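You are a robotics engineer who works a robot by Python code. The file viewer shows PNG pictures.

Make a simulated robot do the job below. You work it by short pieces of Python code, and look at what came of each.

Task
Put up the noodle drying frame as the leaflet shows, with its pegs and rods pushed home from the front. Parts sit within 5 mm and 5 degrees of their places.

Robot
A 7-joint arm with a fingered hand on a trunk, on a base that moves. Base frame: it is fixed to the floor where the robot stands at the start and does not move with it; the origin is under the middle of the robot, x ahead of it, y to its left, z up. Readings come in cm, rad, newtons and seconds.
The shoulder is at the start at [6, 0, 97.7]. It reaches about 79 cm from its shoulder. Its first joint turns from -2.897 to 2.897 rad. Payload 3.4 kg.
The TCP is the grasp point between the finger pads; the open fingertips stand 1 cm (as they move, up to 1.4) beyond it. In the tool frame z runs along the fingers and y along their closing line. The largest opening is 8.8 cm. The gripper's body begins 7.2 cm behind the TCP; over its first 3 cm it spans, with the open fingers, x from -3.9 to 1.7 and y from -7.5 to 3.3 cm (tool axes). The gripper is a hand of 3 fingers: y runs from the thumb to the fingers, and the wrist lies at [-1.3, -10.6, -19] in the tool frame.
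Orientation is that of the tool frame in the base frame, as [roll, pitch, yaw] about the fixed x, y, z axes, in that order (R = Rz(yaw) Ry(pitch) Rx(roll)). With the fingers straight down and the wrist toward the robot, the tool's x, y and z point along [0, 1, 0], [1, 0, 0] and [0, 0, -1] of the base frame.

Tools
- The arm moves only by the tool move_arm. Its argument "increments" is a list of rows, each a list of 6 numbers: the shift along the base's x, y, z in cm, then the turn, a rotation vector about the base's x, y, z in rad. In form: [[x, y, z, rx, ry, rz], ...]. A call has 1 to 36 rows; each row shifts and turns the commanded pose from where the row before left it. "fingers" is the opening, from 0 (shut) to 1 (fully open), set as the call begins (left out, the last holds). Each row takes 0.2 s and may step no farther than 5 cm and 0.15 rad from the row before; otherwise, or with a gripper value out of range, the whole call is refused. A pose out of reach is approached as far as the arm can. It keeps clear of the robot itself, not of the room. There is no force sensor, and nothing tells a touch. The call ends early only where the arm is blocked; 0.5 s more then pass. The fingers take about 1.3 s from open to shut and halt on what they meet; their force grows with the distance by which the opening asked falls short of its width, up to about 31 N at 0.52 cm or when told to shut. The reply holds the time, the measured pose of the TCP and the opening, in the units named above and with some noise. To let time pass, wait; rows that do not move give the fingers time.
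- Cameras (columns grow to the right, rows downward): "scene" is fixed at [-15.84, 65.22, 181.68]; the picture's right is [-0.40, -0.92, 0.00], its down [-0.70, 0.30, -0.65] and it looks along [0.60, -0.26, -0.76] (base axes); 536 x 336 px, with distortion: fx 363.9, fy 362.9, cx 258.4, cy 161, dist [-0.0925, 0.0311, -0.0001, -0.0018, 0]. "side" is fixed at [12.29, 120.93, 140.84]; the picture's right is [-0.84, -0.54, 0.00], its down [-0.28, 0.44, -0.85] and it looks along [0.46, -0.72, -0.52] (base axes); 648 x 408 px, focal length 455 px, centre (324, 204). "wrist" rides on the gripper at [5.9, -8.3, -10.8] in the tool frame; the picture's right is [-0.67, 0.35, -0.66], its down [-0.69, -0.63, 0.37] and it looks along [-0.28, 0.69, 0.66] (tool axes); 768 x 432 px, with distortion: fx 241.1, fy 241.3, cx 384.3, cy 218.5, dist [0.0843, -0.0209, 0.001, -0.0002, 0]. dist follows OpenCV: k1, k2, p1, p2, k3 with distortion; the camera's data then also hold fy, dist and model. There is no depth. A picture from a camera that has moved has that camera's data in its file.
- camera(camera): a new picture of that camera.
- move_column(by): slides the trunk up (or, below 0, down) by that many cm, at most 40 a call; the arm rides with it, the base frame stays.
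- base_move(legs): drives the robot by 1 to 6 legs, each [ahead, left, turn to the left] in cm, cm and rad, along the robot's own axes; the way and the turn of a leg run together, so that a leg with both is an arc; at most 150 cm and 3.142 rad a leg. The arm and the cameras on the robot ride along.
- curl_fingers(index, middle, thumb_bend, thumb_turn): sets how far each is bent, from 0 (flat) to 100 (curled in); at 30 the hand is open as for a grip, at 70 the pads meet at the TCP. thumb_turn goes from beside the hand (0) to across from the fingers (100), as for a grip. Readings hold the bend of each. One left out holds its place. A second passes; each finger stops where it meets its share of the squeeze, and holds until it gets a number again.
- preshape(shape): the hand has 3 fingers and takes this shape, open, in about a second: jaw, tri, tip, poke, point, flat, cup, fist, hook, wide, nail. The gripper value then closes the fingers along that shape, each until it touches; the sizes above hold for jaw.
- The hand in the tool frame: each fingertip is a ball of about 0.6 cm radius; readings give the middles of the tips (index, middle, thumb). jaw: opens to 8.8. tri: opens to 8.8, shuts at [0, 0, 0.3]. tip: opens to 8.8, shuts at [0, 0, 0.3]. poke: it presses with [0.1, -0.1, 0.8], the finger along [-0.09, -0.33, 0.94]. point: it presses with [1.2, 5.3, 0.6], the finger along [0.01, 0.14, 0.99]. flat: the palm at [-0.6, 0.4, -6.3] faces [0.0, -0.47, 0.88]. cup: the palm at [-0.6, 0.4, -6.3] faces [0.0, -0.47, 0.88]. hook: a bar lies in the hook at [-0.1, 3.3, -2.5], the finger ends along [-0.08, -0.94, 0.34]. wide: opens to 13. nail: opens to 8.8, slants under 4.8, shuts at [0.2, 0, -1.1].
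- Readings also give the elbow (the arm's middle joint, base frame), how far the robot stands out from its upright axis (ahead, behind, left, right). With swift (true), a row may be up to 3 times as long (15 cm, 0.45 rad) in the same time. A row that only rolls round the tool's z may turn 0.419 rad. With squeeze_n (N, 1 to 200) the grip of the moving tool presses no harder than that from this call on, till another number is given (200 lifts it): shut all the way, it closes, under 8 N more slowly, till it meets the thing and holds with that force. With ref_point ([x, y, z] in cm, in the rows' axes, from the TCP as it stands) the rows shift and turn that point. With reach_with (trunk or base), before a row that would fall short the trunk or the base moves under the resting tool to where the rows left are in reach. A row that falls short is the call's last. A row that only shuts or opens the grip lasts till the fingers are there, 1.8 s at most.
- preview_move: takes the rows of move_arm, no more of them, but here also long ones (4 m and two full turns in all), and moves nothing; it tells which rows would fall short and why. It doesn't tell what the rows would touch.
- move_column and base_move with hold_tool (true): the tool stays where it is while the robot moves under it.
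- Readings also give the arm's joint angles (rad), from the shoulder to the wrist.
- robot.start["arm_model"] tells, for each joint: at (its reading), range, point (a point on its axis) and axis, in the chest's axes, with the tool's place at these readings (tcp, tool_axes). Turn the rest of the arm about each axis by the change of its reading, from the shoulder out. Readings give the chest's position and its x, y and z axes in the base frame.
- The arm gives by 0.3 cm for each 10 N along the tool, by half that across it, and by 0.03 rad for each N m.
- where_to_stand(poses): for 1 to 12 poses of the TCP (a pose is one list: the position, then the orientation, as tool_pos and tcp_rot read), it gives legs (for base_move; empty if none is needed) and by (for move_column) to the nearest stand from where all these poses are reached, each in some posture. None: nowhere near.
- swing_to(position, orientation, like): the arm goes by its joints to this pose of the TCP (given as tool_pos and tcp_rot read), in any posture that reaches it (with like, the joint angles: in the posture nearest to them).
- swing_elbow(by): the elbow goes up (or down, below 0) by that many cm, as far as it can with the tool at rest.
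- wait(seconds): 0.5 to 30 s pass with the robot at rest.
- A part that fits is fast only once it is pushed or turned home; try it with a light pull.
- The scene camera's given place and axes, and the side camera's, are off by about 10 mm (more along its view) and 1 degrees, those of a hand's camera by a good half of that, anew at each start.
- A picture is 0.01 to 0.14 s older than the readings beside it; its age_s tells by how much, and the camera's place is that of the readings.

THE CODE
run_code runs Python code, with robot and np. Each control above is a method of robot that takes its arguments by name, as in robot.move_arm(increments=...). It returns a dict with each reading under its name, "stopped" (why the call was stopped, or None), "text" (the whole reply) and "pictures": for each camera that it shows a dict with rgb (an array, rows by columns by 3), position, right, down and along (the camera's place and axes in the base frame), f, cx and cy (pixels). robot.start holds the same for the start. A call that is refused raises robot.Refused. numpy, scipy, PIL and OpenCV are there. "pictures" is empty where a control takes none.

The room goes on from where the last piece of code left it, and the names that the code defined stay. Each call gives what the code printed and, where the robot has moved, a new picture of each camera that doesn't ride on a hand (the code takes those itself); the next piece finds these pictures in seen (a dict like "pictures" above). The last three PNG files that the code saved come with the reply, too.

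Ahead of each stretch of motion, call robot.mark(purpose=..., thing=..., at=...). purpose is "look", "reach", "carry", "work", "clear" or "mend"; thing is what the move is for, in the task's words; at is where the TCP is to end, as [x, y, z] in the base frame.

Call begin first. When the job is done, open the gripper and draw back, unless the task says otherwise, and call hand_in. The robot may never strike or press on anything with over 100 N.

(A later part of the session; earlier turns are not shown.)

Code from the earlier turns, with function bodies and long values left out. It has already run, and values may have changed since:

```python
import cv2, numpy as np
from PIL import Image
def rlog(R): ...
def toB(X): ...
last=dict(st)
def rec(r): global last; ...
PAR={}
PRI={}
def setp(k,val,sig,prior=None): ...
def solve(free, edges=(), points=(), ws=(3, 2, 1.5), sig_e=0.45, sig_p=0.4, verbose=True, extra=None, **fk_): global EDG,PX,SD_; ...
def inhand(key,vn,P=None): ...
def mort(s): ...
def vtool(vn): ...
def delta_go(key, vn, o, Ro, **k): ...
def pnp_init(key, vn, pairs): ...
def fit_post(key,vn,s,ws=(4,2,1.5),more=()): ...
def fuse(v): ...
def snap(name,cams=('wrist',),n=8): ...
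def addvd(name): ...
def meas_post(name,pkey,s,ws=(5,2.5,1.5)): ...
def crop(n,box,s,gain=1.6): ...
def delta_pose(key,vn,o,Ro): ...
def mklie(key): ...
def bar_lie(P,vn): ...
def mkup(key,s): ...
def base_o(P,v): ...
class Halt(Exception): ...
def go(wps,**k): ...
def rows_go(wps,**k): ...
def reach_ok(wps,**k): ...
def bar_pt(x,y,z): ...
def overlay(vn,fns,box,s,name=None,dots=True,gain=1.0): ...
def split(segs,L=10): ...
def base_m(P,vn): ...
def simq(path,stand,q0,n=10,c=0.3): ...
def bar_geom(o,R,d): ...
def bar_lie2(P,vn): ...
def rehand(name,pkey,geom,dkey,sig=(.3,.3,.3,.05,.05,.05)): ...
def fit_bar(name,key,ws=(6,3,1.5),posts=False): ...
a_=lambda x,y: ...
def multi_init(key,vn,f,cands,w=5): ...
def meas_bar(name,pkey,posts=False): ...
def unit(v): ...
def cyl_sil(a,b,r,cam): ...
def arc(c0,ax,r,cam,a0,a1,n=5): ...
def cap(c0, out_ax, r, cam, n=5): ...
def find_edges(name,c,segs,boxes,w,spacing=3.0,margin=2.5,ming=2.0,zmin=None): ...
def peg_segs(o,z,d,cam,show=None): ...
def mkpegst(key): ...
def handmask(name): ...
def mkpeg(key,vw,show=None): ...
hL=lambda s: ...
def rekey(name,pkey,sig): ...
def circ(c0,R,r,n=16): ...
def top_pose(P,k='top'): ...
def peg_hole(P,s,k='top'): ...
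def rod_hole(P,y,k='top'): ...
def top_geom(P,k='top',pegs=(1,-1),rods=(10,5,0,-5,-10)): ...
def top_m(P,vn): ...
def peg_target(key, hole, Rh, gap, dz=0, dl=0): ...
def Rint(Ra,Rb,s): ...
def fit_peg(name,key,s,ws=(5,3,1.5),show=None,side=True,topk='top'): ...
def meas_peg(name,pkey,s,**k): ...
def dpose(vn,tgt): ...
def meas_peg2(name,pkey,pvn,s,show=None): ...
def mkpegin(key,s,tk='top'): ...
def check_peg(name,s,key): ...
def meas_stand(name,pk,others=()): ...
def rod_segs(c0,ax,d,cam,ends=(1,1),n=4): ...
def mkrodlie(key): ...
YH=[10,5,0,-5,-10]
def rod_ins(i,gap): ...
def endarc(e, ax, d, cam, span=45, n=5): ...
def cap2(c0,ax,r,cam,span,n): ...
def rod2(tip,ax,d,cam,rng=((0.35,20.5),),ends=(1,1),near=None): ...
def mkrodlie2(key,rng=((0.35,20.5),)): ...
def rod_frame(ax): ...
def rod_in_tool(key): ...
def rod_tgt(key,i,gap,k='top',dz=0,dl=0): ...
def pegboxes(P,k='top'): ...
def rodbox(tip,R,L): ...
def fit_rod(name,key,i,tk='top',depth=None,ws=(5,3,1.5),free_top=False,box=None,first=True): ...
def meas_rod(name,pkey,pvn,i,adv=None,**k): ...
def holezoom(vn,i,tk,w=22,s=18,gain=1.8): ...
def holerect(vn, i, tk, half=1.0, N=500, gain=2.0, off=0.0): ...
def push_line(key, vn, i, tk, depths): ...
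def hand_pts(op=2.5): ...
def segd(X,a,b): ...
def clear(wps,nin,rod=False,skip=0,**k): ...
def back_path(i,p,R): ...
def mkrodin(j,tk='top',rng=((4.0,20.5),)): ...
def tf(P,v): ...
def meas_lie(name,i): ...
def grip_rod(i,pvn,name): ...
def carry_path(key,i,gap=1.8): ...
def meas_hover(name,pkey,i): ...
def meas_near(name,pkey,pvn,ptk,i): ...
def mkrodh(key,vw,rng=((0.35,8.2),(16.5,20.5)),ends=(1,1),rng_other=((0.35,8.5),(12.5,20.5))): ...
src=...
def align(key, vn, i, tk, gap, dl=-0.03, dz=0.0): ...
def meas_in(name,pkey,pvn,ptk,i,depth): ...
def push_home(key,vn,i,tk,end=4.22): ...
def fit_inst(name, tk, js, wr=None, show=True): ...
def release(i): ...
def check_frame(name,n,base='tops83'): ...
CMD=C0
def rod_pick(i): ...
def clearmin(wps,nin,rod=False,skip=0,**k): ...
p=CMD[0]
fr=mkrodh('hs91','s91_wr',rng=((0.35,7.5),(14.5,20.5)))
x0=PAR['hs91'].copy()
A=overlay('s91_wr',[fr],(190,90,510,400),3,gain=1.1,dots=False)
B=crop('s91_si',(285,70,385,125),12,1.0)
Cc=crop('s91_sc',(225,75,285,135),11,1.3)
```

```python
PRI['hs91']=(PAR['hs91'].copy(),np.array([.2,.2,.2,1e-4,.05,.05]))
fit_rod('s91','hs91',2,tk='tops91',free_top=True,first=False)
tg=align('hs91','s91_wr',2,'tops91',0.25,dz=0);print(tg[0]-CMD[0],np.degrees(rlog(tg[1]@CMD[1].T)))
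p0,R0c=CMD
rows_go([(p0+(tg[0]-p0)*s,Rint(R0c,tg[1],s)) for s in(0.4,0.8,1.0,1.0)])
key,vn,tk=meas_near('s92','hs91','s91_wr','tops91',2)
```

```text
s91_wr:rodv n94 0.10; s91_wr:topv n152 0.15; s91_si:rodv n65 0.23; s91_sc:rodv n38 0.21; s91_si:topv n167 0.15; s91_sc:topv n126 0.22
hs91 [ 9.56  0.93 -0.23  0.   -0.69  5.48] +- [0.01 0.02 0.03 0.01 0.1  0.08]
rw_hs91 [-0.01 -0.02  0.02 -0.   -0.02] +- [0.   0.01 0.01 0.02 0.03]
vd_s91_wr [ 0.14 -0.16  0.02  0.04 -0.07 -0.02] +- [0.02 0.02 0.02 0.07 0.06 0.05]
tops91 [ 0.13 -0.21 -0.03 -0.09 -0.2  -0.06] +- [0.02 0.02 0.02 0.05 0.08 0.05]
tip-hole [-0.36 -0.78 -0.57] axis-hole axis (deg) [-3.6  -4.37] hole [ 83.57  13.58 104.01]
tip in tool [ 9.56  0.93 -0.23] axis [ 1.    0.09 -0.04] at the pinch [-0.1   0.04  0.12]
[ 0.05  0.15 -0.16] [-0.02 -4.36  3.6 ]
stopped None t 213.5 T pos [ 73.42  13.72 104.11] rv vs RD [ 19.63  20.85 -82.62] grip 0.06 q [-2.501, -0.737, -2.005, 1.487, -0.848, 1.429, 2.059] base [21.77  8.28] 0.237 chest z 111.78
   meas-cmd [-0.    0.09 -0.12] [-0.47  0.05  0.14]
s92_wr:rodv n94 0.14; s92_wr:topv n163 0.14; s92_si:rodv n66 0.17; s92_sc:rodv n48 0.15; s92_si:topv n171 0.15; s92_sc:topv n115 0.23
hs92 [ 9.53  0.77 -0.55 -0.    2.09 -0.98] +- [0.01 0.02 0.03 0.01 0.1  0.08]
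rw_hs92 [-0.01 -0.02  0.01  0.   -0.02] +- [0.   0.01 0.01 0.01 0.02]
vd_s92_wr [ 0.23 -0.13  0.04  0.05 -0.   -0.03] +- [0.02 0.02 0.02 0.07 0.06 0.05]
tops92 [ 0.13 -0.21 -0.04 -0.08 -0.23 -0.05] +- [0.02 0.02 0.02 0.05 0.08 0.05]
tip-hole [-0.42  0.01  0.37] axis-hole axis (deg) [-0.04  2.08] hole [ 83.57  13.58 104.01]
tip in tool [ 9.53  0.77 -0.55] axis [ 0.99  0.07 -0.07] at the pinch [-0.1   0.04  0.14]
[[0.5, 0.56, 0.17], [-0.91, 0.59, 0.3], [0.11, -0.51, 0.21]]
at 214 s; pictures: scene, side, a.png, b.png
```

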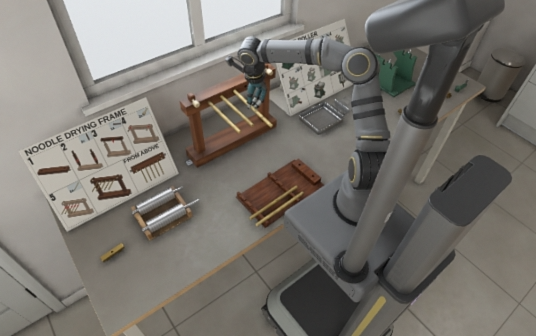

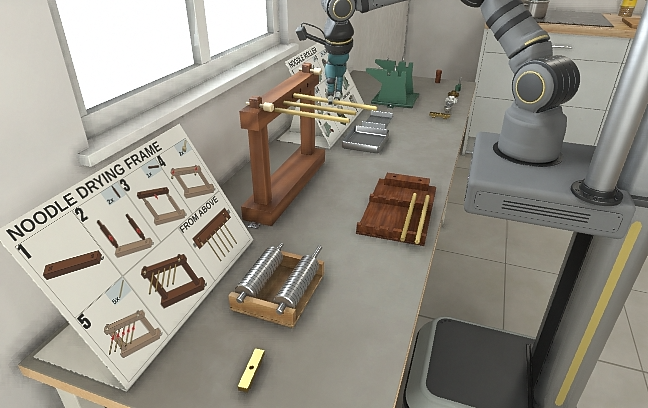

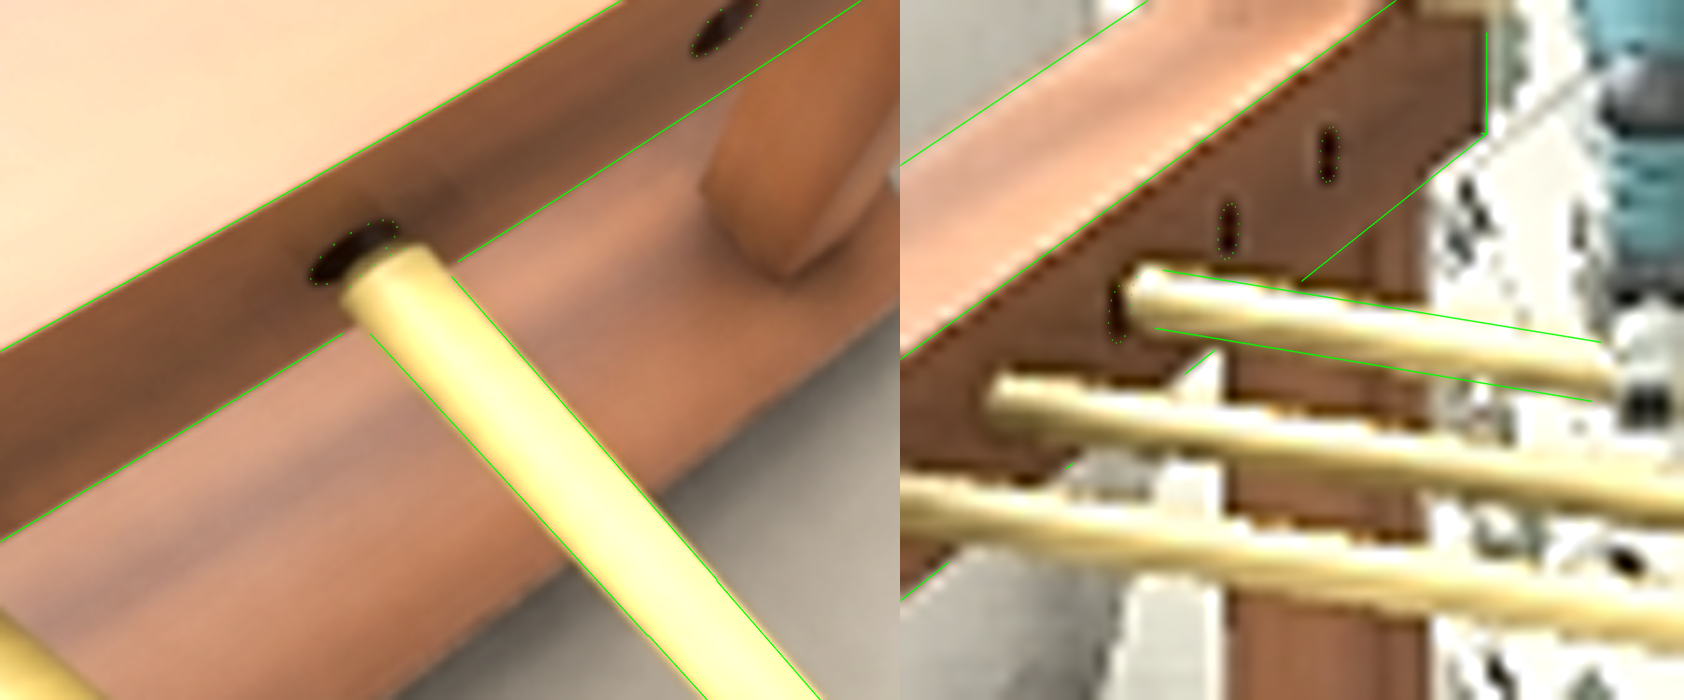

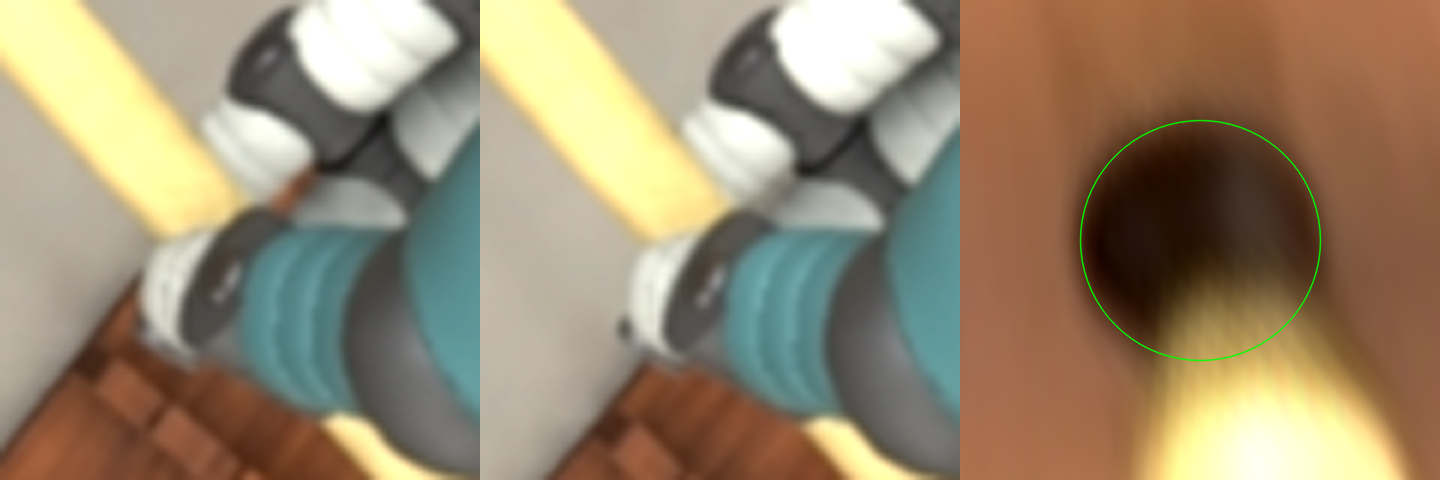

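```python
rec(robot.wait(seconds=0.5))
key,vn,tk=meas_near('s93','hs92','s92_wr','tops92',2);print(last['time_s'],last['grip_width'],last['bend'])
```

```text
s93_wr:rodv n94 0.12; s93_wr:topv n163 0.13; s93_si:rodv n67 0.15; s93_sc:rodv n48 0.13; s93_si:topv n171 0.16; s93_sc:topv n116 0.23
hs93 [ 9.52  0.74 -0.6  -0.    0.2  -0.09] +- [0.01 0.02 0.03 0.01 0.1  0.08]
rw_hs93 [-0.01 -0.02  0.01  0.   -0.03] +- [0.   0.01 0.01 0.01 0.02]
vd_s93_wr [ 0.24 -0.13  0.03  0.03  0.03  0.03] +- [0.02 0.02 0.02 0.07 0.06 0.05]
tops93 [ 0.14 -0.21 -0.05 -0.07 -0.19 -0.06] +- [0.02 0.02 0.02 0.05 0.08 0.05]
tip-hole [-0.42  0.03  0.43] axis-hole axis (deg) [-0.03  2.34] hole [ 83.58  13.58 104.  ]
tip in tool [ 9.52  0.74 -0.6 ] axis [ 0.99  0.07 -0.08] at the pinch [-0.1   0.03  0.13]
[[0.5, 0.56, 0.17], [-0.87, 0.49, 0.23], [0.11, -0.51, 0.21]]
214.0 0.05 [70.0, 70.0, 70.0, 100.0]
at 214 s; pictures: scene, side, a.png, b.png
```

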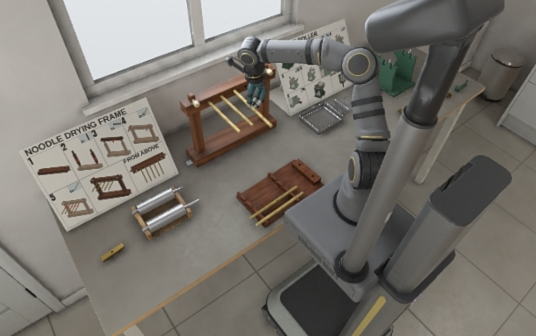

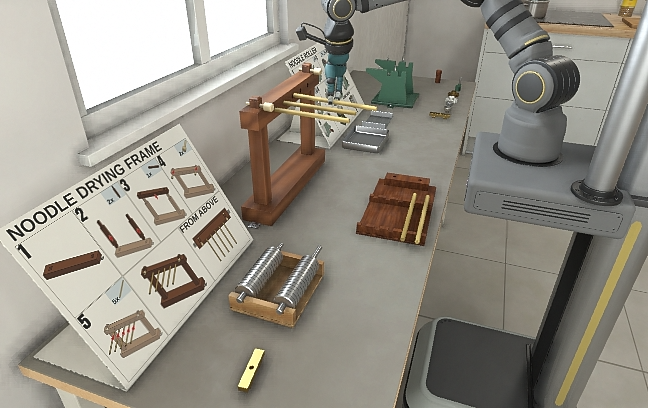

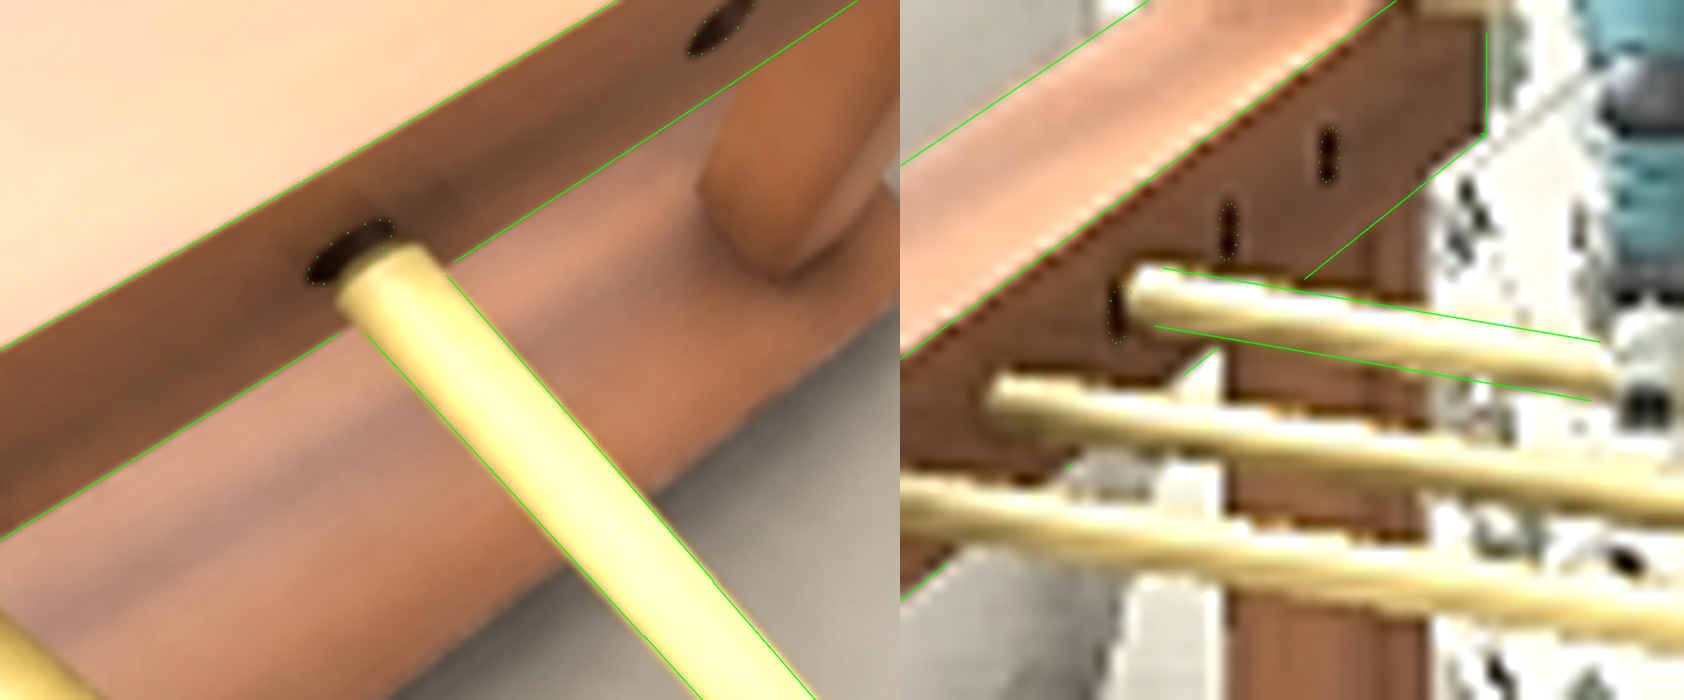

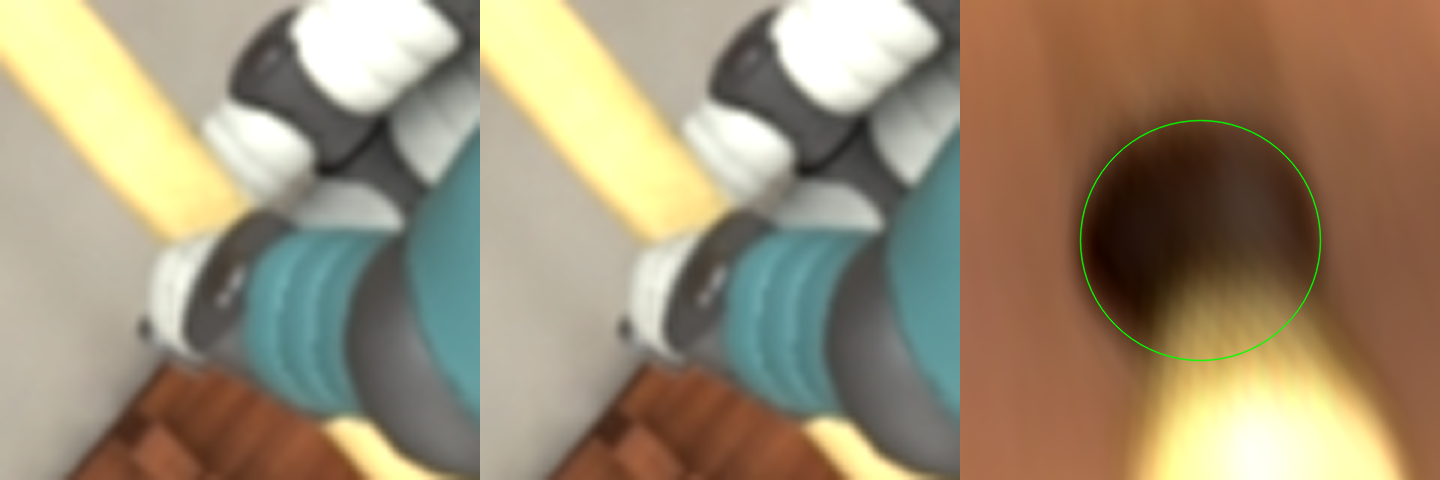

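```python
tg=align('hs93','s93_wr',2,'tops93',0.1,dz=-0.04);print(tg[0]-CMD[0],np.degrees(rlog(tg[1]@CMD[1].T)))
p0,R0c=CMD
rows_go([(p0+(tg[0]-p0)*0.4,Rint(R0c,tg[1],0.7)),(p0+(tg[0]-p0)*0.7,tg[1]),tg])
key,vn,tk=meas_near('s94','hs93','s93_wr','tops93',2)
```

```text
[ 0.32 -0.07 -0.08] [0.   2.34 0.03]
stopped None t 215.0 T pos [ 73.82  13.68 104.15] rv vs RD [ 18.    22.71 -83.17] grip 0.05 q [-2.545, -0.775, -2.026, 1.417, -0.85, 1.484, 2.035] base [21.77  8.28] 0.237 chest z 111.78
   meas-cmd [ 0.08  0.13 -0.01] [-0.47  0.02  0.08]
s94_wr:rodv n94 0.10; s94_wr:topv n154 0.13; s94_si:rodv n67 0.23; s94_sc:rodv n44 0.17; s94_si:topv n161 0.17; s94_sc:topv n115 0.22
hs94 [ 9.5   0.74 -0.61 -0.    0.17 -0.06] +- [0.01 0.02 0.03 0.01 0.1  0.09]
rw_hs94 [-0.01 -0.02  0.01  0.   -0.02] +- [0.   0.01 0.01 0.02 0.02]
vd_s94_wr [ 0.17 -0.18 -0.03  0.03  0.03  0.  ] +- [0.02 0.03 0.02 0.07 0.06 0.05]
tops94 [ 0.13 -0.19 -0.05 -0.07 -0.14 -0.03] +- [0.02 0.03 0.02 0.05 0.08 0.05]
tip-hole [-0.04 -0.08 -0.05] axis-hole axis (deg) [-0.04  0.26] hole [ 83.57  13.6  104.  ]
tip in tool [ 9.5   0.74 -0.61] axis [ 0.99  0.07 -0.08] at the pinch [-0.1   0.04  0.14]
[[0.5, 0.56, 0.17], [-0.87, 0.49, 0.23], [0.11, -0.51, 0.21]]
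at 215 s; pictures: scene, side, a.png, b.png
```

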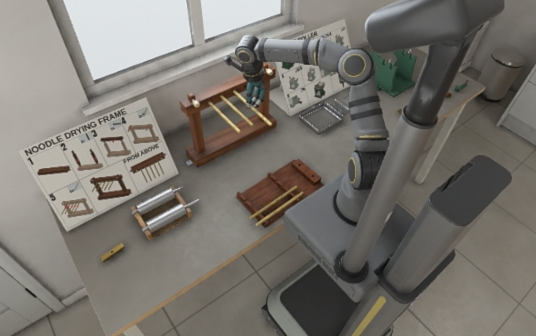

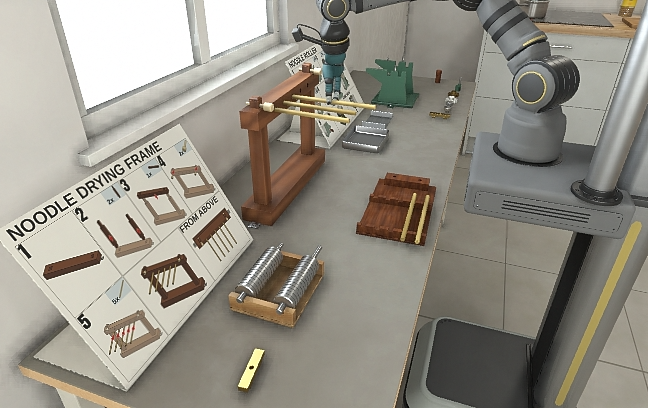

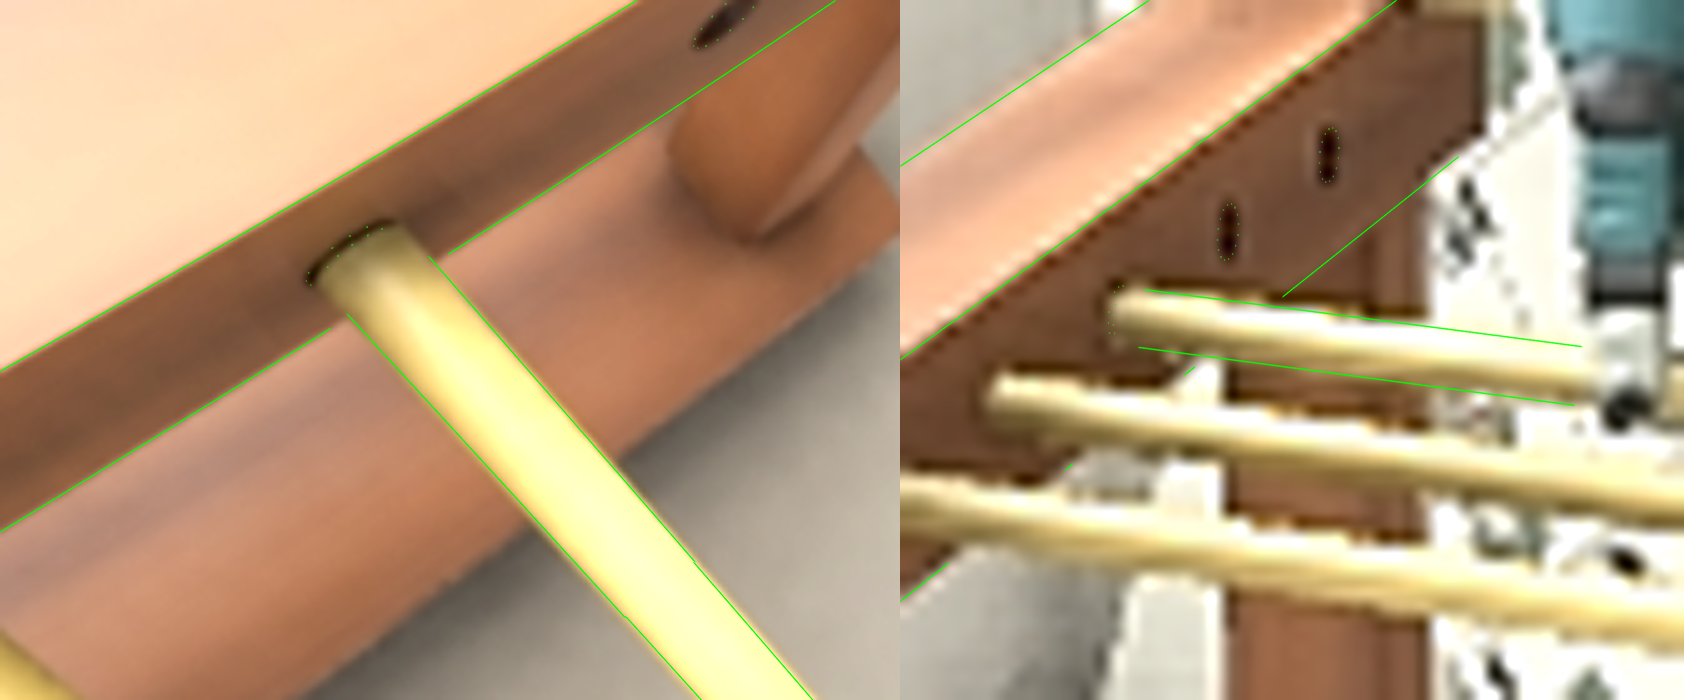

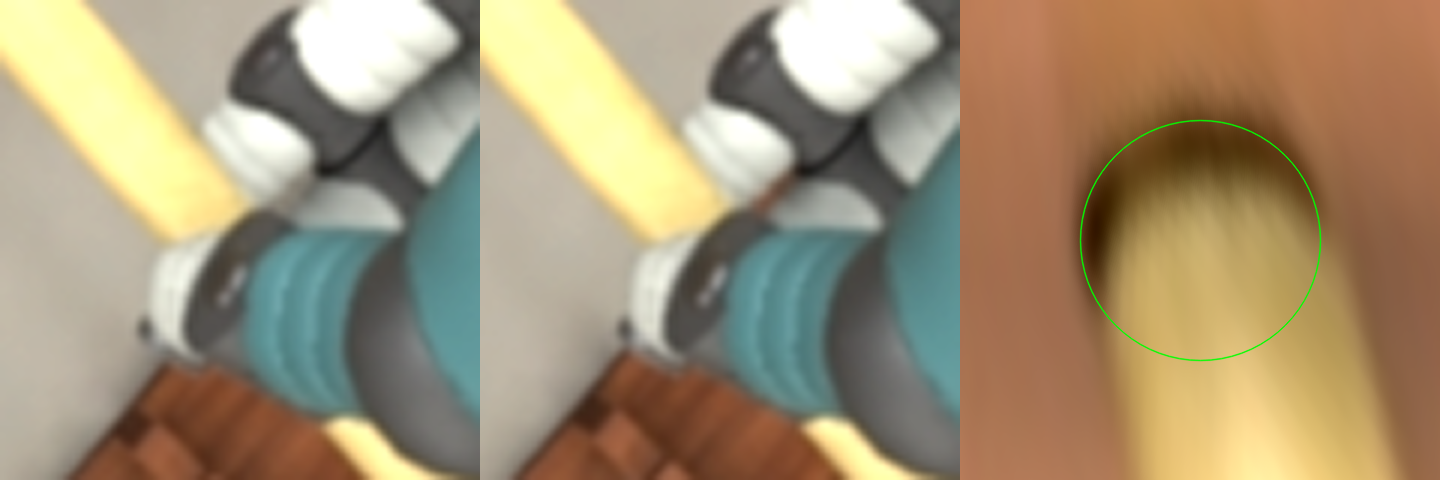

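```python
robot.mark(purpose='work',thing='third rod',at=toB(CMD[0]+[4.2,0,0]).tolist())
p=CMD[0]
rows_go([(p+d,None) for d in([0.04,0.07,0.08],[0.18,0.08,0.1],[0.4,0.08,0.11],[0.65,0.08,0.11])])
key,vn,tk=meas_in('s95','hs94','s94_wr','tops94',2,0.6)
Image.fromarray(np.hstack([crop(v,(335,225,415,305),6,1.3) for v in('s94_wr',vn)]+[holerect(vn,2,tk,N=480)])).save('b.png')
```

```text
stopped None t 216.3 T pos [ 74.44  13.78 104.27] rv vs RD [ 18.09  22.71 -83.15] grip 0.05 q [-2.571, -0.796, -2.037, 1.372, -0.86, 1.501, 2.025] base [21.77  8.28] 0.237 chest z 111.78
   meas-cmd [0.05 0.14 0.  ] [-0.4  -0.03  0.07]
s95_wr:rodv n89 0.11; s95_wr:topv n161 0.14; s95_si:rodv n65 0.32; s95_sc:rodv n39 0.17; s95_si:topv n151 0.15; s95_sc:topv n107 0.22
hs95 [ 9.63  0.57 -0.83 -0.    0.26 -0.26] +- [0.04 0.02 0.03 0.01 0.11 0.09]
rw_hs95 [-0.02 -0.03  0.   -0.19 -0.03] +- [0.   0.   0.01 0.01 0.02]
vd_s95_wr [ 0.14 -0.08 -0.04  0.01  0.09  0.01] +- [0.02 0.03 0.02 0.05 0.05 0.04]
tops95 [ 0.1  -0.14 -0.02 -0.04 -0.11 -0.01] +- [0.02 0.03 0.02 0.05 0.08 0.05]
tip-hole [0.75 0.08 0.36] axis-hole axis (deg) [0.05 0.59] hole [ 83.54  13.64 104.03]
tip in tool [ 9.63  0.57 -0.83] axis [ 0.99  0.07 -0.08] at the pinch [-0.1  -0.09 -0.02]
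hole moved [-0.03  0.04  0.03] [[0.5, 0.56, 0.17], [-0.87, 0.49, 0.23], [0.11, -0.51, 0.21]]
at 216 s; pictures: scene, side, a.png, b.png
```

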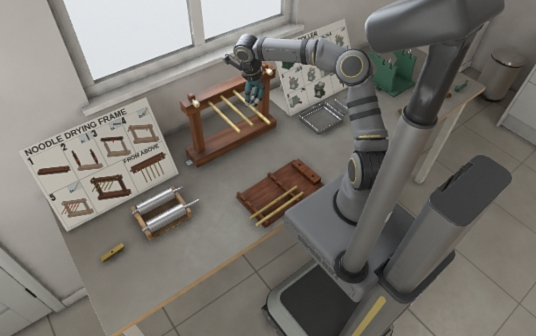

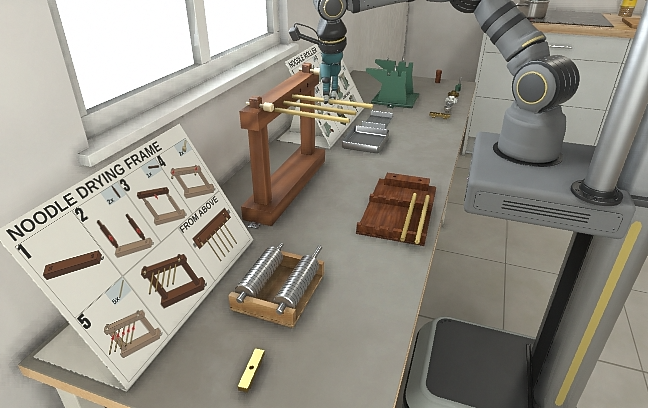

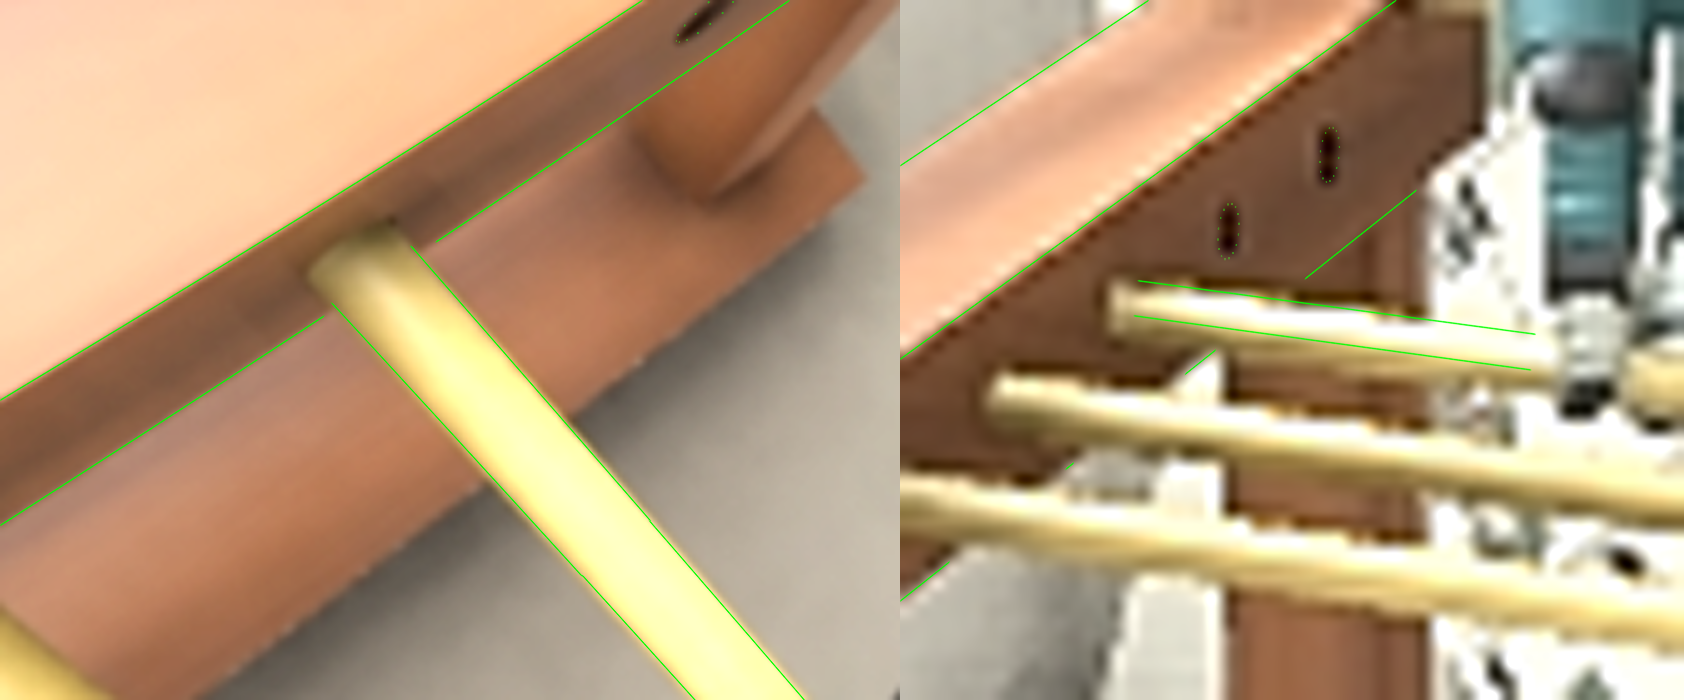

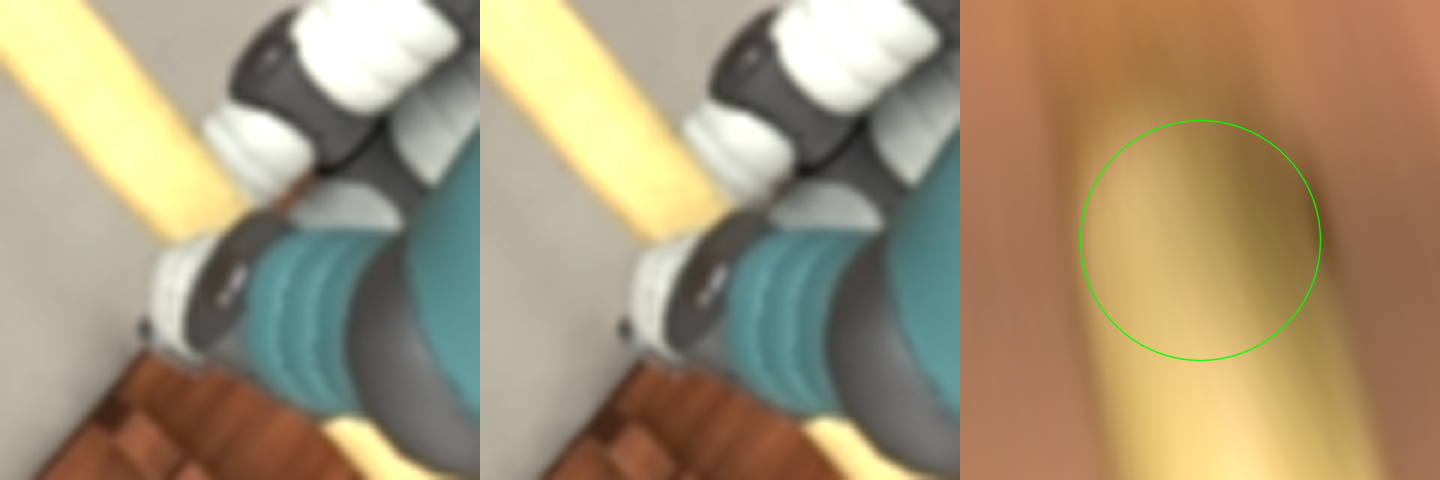

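```python
src=src.replace("setp('rw_'+key,np.zeros(5),0.05)","setp('rw_'+key,[-.01,-.02,.01,0,-.03],np.array([.03,.03,.03,.004,.01]))");exec(src)
rekey('s95','hs94',[.1,.1,.1,1e-4,.03,.03]);PAR['tops95']=PAR['tops94'].copy()
fit_rod('s95','hs95',2,tk='tops95',depth=0.6,free_top=True,first=False)
o,R=inhand('hs95','s95_wr');h,Rh=rod_hole(PAR,YH[2],'tops95')
if np.abs((o-h)[1:]).max()>0.15: raise Halt('check fit')
def push_home(key,vn,i,tk,end=4.22):
    o,R=inhand(key,vn);h,Rh=rod_hole(PAR,YH[i],tk);d0=(o-h)@Rh[:,0]
    ds=[d for d in(1.0,1.6,2.2,2.8,3.3,3.65,3.95,end) if d>d0+0.25]
    P_=push_line(key,vn,i,tk,ds);rows_go([(p+[0,0,0.04+0.2*max(0,d-3.5)],None) for p,d in zip(P_,ds)])
push_home('hs95','s95_wr',2,'tops95')
key,vn,tk=meas_in('s96','hs95','s95_wr','tops95',2,3.5)
fit_inst('s96','tops96',[0,1,2])
```

```text
s95_wr:rodv n89 0.10; s95_wr:topv n161 0.15; s95_si:rodv n60 0.22; s95_sc:rodv n39 0.21; s95_si:topv n151 0.16; s95_sc:topv n106 0.22
hs95 [ 9.51  0.74 -0.6   0.   -0.14  0.06] +- [0.03 0.03 0.03 0.01 0.11 0.09]
rw_hs95 [-0.01 -0.02  0.01 -0.   -0.03] +- [0.   0.01 0.01 0.   0.01]
vd_s95_wr [ 0.17 -0.12 -0.08  0.02  0.04  0.  ] +- [0.02 0.03 0.02 0.05 0.05 0.04]
tops95 [ 0.13 -0.19 -0.04 -0.04 -0.14 -0.02] +- [0.02 0.03 0.02 0.05 0.08 0.05]
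tip-hole [0.63 0.02 0.07] axis-hole axis (deg) [-0.05  0.11] hole [ 83.57  13.6  104.01]
tip in tool [ 9.51  0.74 -0.6 ] axis [ 0.99  0.07 -0.08] at the pinch [-0.1   0.04  0.13]
stopped None t 218.4 T pos [ 77.94  13.54 104.31] rv vs RD [ 17.93  22.7  -83.24] grip 0.29 q [-2.702, -0.906, -2.093, 1.133, -0.915, 1.578, 1.957] base [21.77  8.28] 0.237 chest z 111.78
   meas-cmd [-0.03 -0.06 -0.1 ] [-0.53  0.07  0.02]
s96_wr:rodv n84 0.13; s96_wr:topv n232 0.15; s96_si:rodv n46 0.23; s96_sc:rodv n29 0.23; s96_si:topv n124 0.29; s96_sc:topv n92 0.17
hs96 [ 9.5   0.71 -0.44  0.   -1.12 -0.24] +- [0.05 0.04 0.05 0.01 0.18 0.14]
rw_hs96 [-0.01 -0.02  0.01  0.   -0.03] +- [0.   0.01 0.01 0.   0.01]
vd_s96_wr [ 0.2  -0.06  0.08  0.03  0.06 -0.01] +- [0.02 0.03 0.02 0.05 0.06 0.05]
tops96 [ 0.75 -0.24 -0.04 -0.05 -0.5  -0.  ] +- [0.02 0.03 0.02 0.05 0.08 0.05]
tip-hole [3.36 0.1  0.13] axis-hole axis (deg) [ 0.6  -1.26] hole [ 84.18  13.54 103.99]
tip in tool [ 9.5   0.71 -0.44] axis [ 1.    0.07 -0.06] at the pinch [-0.1   0.05  0.1 ]
hole moved [ 0.61 -0.06 -0.01] [[0.5, 0.56, 0.17], [-0.87, 0.46, 0.26], [-0.15, -0.61, 0.18]]
s96_si:in0 n69 0.19; s96_sc:in0 n39 0.24; s96_si:in1 n59 0.16; s96_sc:in1 n39 0.43; s96_si:in2 n59 0.73; s96_sc:in2 n39 0.28
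in0 [ 3.35  0.01 -0.01 -0.04  0.04] +- [0.05 0.   0.   0.04 0.03]
in1 [ 3.47  0.02 -0.01 -0.04  0.04] +- [0.06 0.01 0.   0.04 0.03]
in2 [ 4.08  0.05  0.03 -0.03  0.07] +- [0.05 0.01 0.   0.04 0.03]
at 218 s; pictures: scene, side, a.png
```

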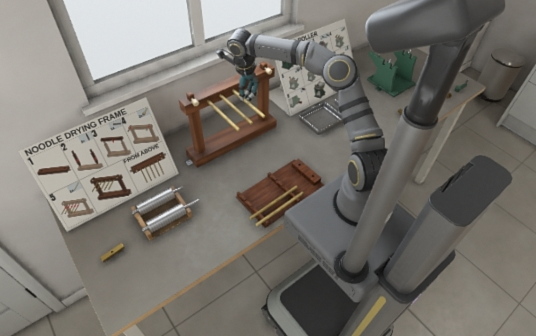

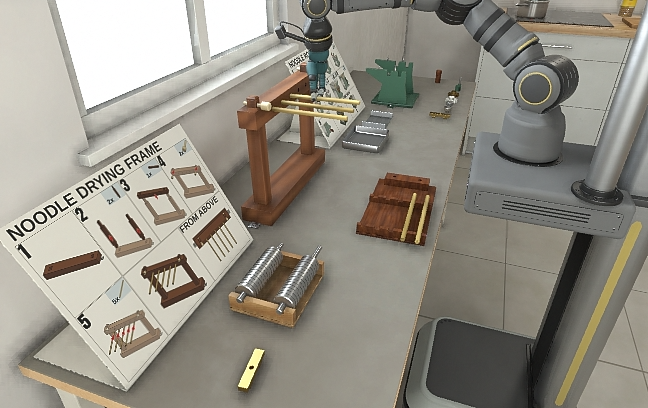

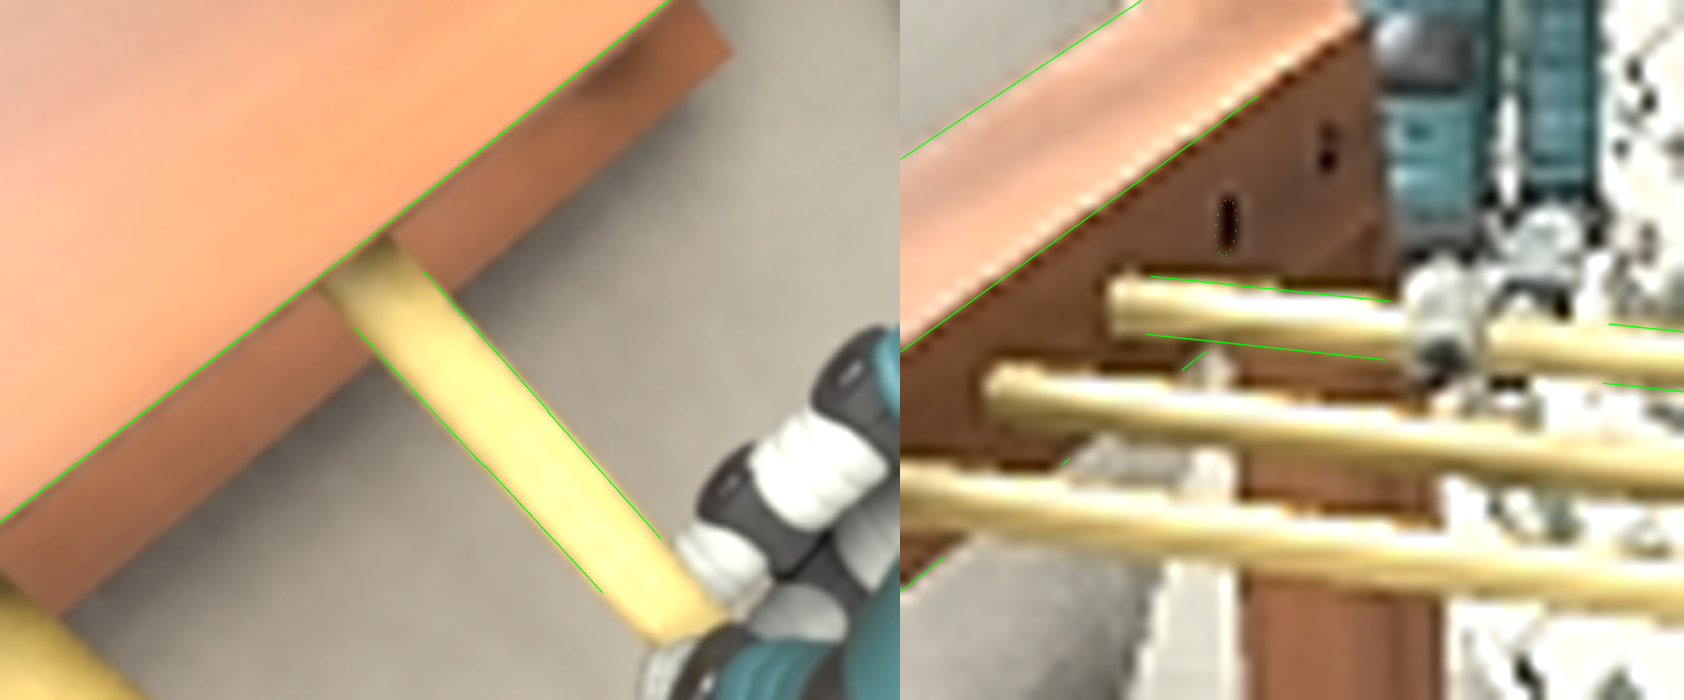

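```python
def show_inst(name,tk,n):
    fs=[mkrodin(j,tk) for j in range(n)]
    A=overlay(name+'_si',fs,(265,70,385,135),12,gain=1.0,dots=False)
    B=overlay(name+'_sc',fs,(190,65,300,145),10,gain=1.3,dots=False)
    Image.fromarray(A).save('a.png');Image.fromarray(B).save('b.png')
PAR['tops96']=PAR['tops84'].copy()
for j in range(3): PAR[f'in{j}']=np.array([3.43,0.01,0.01,0,0])
def endfit(name,tk,n):
    # depth of each rod from its rear end, the rest of the rod fixing its line
    for j in range(n):
        setp(f'in{j}',[3.43,0.005,0.01,0,0],np.array([.3,.02,.02,.02,.02]))
        f=mkrodin(j,tk,((4,7.5),(13,20.5)))
        solve([f'in{j}'],edges=[(name+'_si',f),(name+'_sc',f)],ws=(2,1.5),margin=1.0,spacing=2,verbose=2)
endfit('s96','tops96',3);show_inst('s96','tops96',3)
```

```text
s96_si:in0 n51 0.26; s96_sc:in0 n27 0.25
in0 [ 3.39  0.02  0.02 -0.01  0.  ] +- [0.05 0.   0.   0.02 0.02]
s96_si:in1 n45 0.17; s96_sc:in1 n27 0.56
in1 [ 3.52  0.03  0.02 -0.01  0.  ] +- [0.06 0.   0.   0.02 0.02]
s96_si:in2 n41 0.23; s96_sc:in2 n27 0.16
in2 [ 3.44  0.02 -0.   -0.01  0.01] +- [0.05 0.   0.   0.02 0.02]
at 218 s; pictures: a.png, b.png
```

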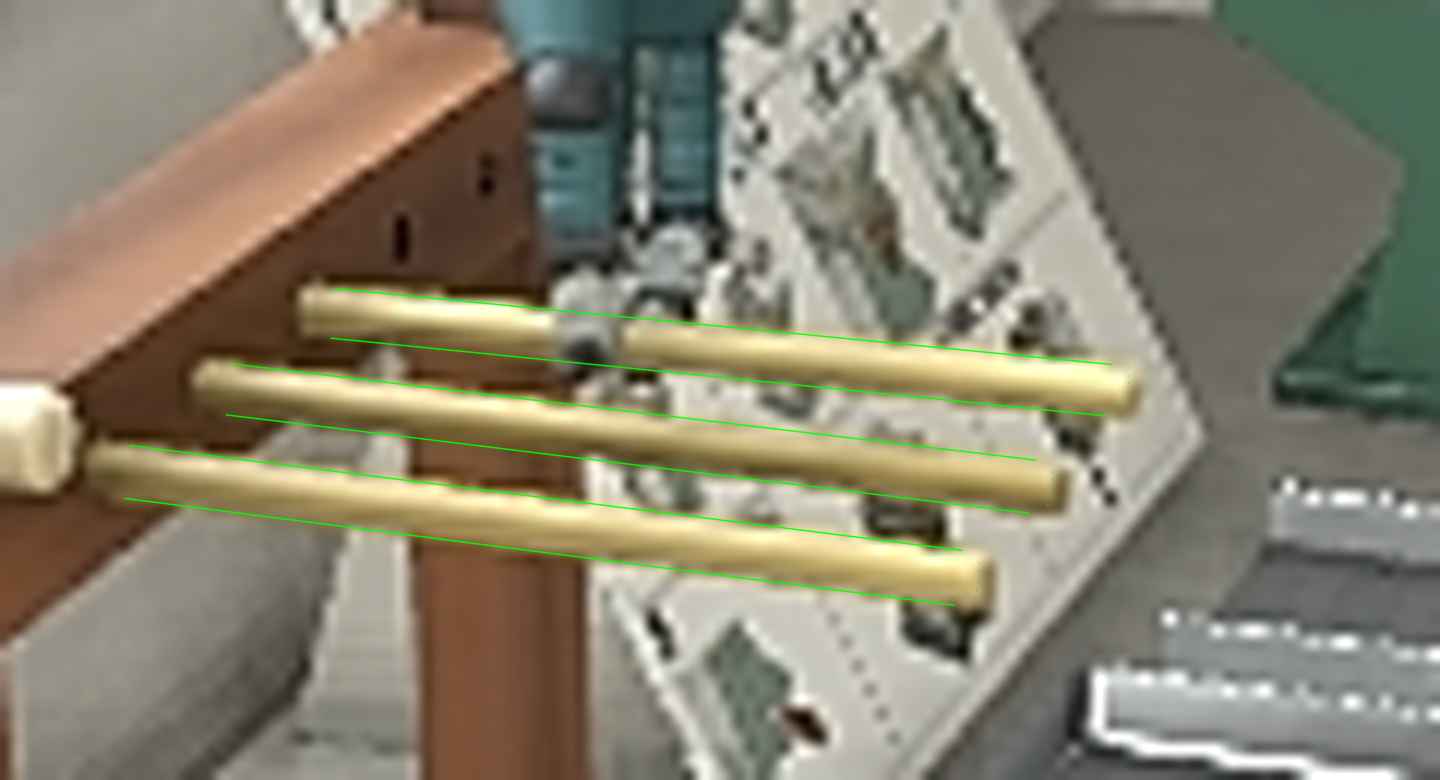

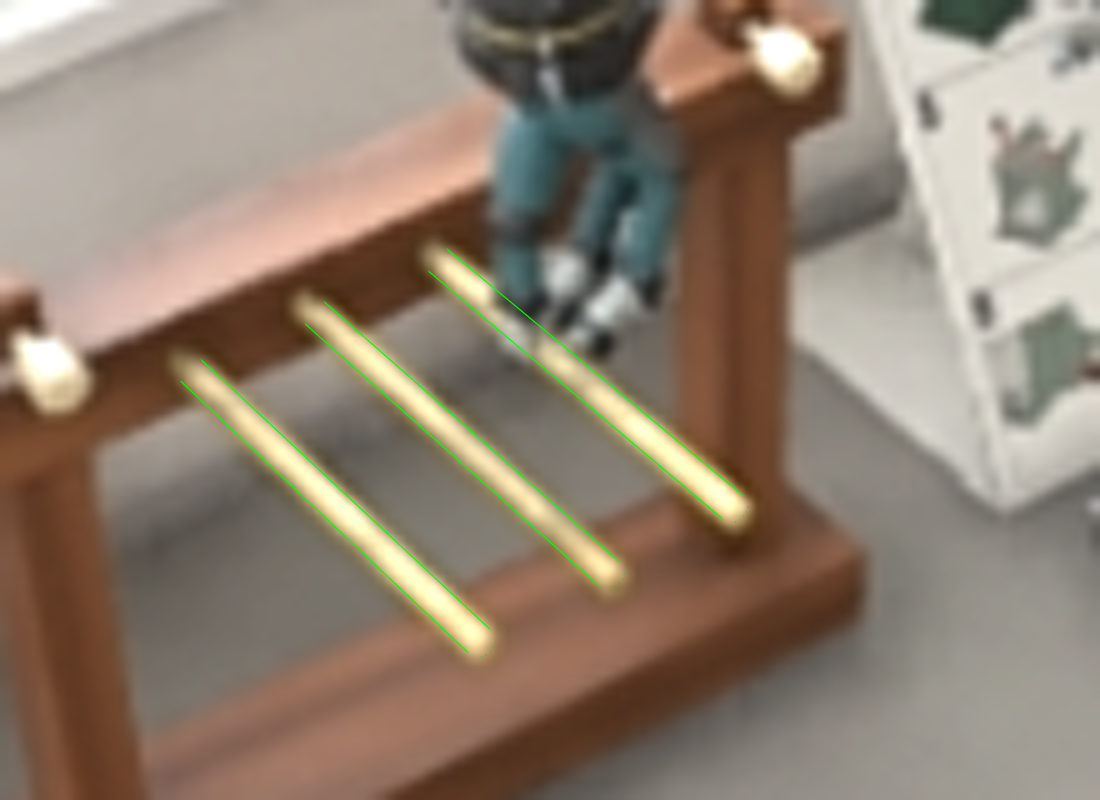

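```python
def back_path(i,p,R):
    pg,Rg=rod_pick(i);zt=R[:,2];nn=min(55.5,pg[0]+3.5)
    return [(p-zt*3.2,R),(np.r_[p[0]-4,p[1]-1.6,108],R),(np.r_[62,p[1]-0.5,108],Rint(R,Rg,.15)),(np.r_[nn+1,p[1]*.65+pg[1]*.35,103],Rint(R,Rg,.5)),(np.r_[nn-1.2,p[1]*.15+pg[1]*.85,94],Rint(R,Rg,.9)),(pg+[0.5,0,7],Rg),(pg+[0.3,0,3.2],Rg)]
C0=list(CMD);CMD=[CMD[0]-[0.7,0.05,0.12],CMD[1]]
w=back_path(3,*CMD);clearmin(w,3,skip=3,step=3,rstep=.14)
CMD=list(rod_pick(3));w2=carry_path('hs86',3,1.6);clearmin(w2,3,rod=True,step=2.8,rstep=.14)
pin=(w2[-1][0]+[6,0,0],w2[-1][1]);w3=back_path(4,*pin)
CMD=list(rod_pick(4));w4=carry_path('hs86',4,1.6);clearmin(w4,4,rod=True,step=2.8,rstep=.14)
CMD=C0
def prev_long(wps):
    rows=[];pp,RR=CMD
    for p,R in wps: rows.append(np.r_[toB(np.array(p)-pp),toB(rlog(R@RR.T))].tolist());pp,RR=np.array(p,float),R
    r=robot.preview_move(increments=rows);print(len(rows),r['text']);return r
allw=w+[rod_pick(3)]+w2+[pin]+w3+[rod_pick(4)]+w4+[(w4[-1][0]+[6,0,0],w4[-1][1])]
r=prev_long(allw)
```

```text
clearance [0.5 1.4 2.7 3.  2.9 2.7 2.8 3.7 3.9 3.4 3.4 3.7 3.9 4.2 4.2 4.9 6.6 8.8 9.2 9.1]
clearance [9.3 9.3 9.3 9.4 8.4 7.5 7.1 7.1 7.2 6.9 5.2 3.1 2.9 3.7 4.3 3.3 2.5 2.4 2.4 2.3]
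clearance [12.4 12.4 12.5 12.  10.8 10.4  9.9  9.8  9.9  8.3  6.9  4.5  4.1  4.2  4.3  4.3  3.4  2.5  2.4  2.4  2.3]
30 would fall short: row 21, 22, 24, 25, 26, 27 (row 21: joint 4 at its end (1 is at the shoulder); short by 5.7 cm and 0.14 rad; another posture of the arm reaches the last pose; with reach_with the robot looks for a place from which the rows are in reach)
fingertips at the last pose, as now bent (base frame): [[75.6, 20.6, 103.5], [74.2, 20.4, 103.5], [74.8, 21.5, 104.0]]
at 218 s; pictures: scene, side
```

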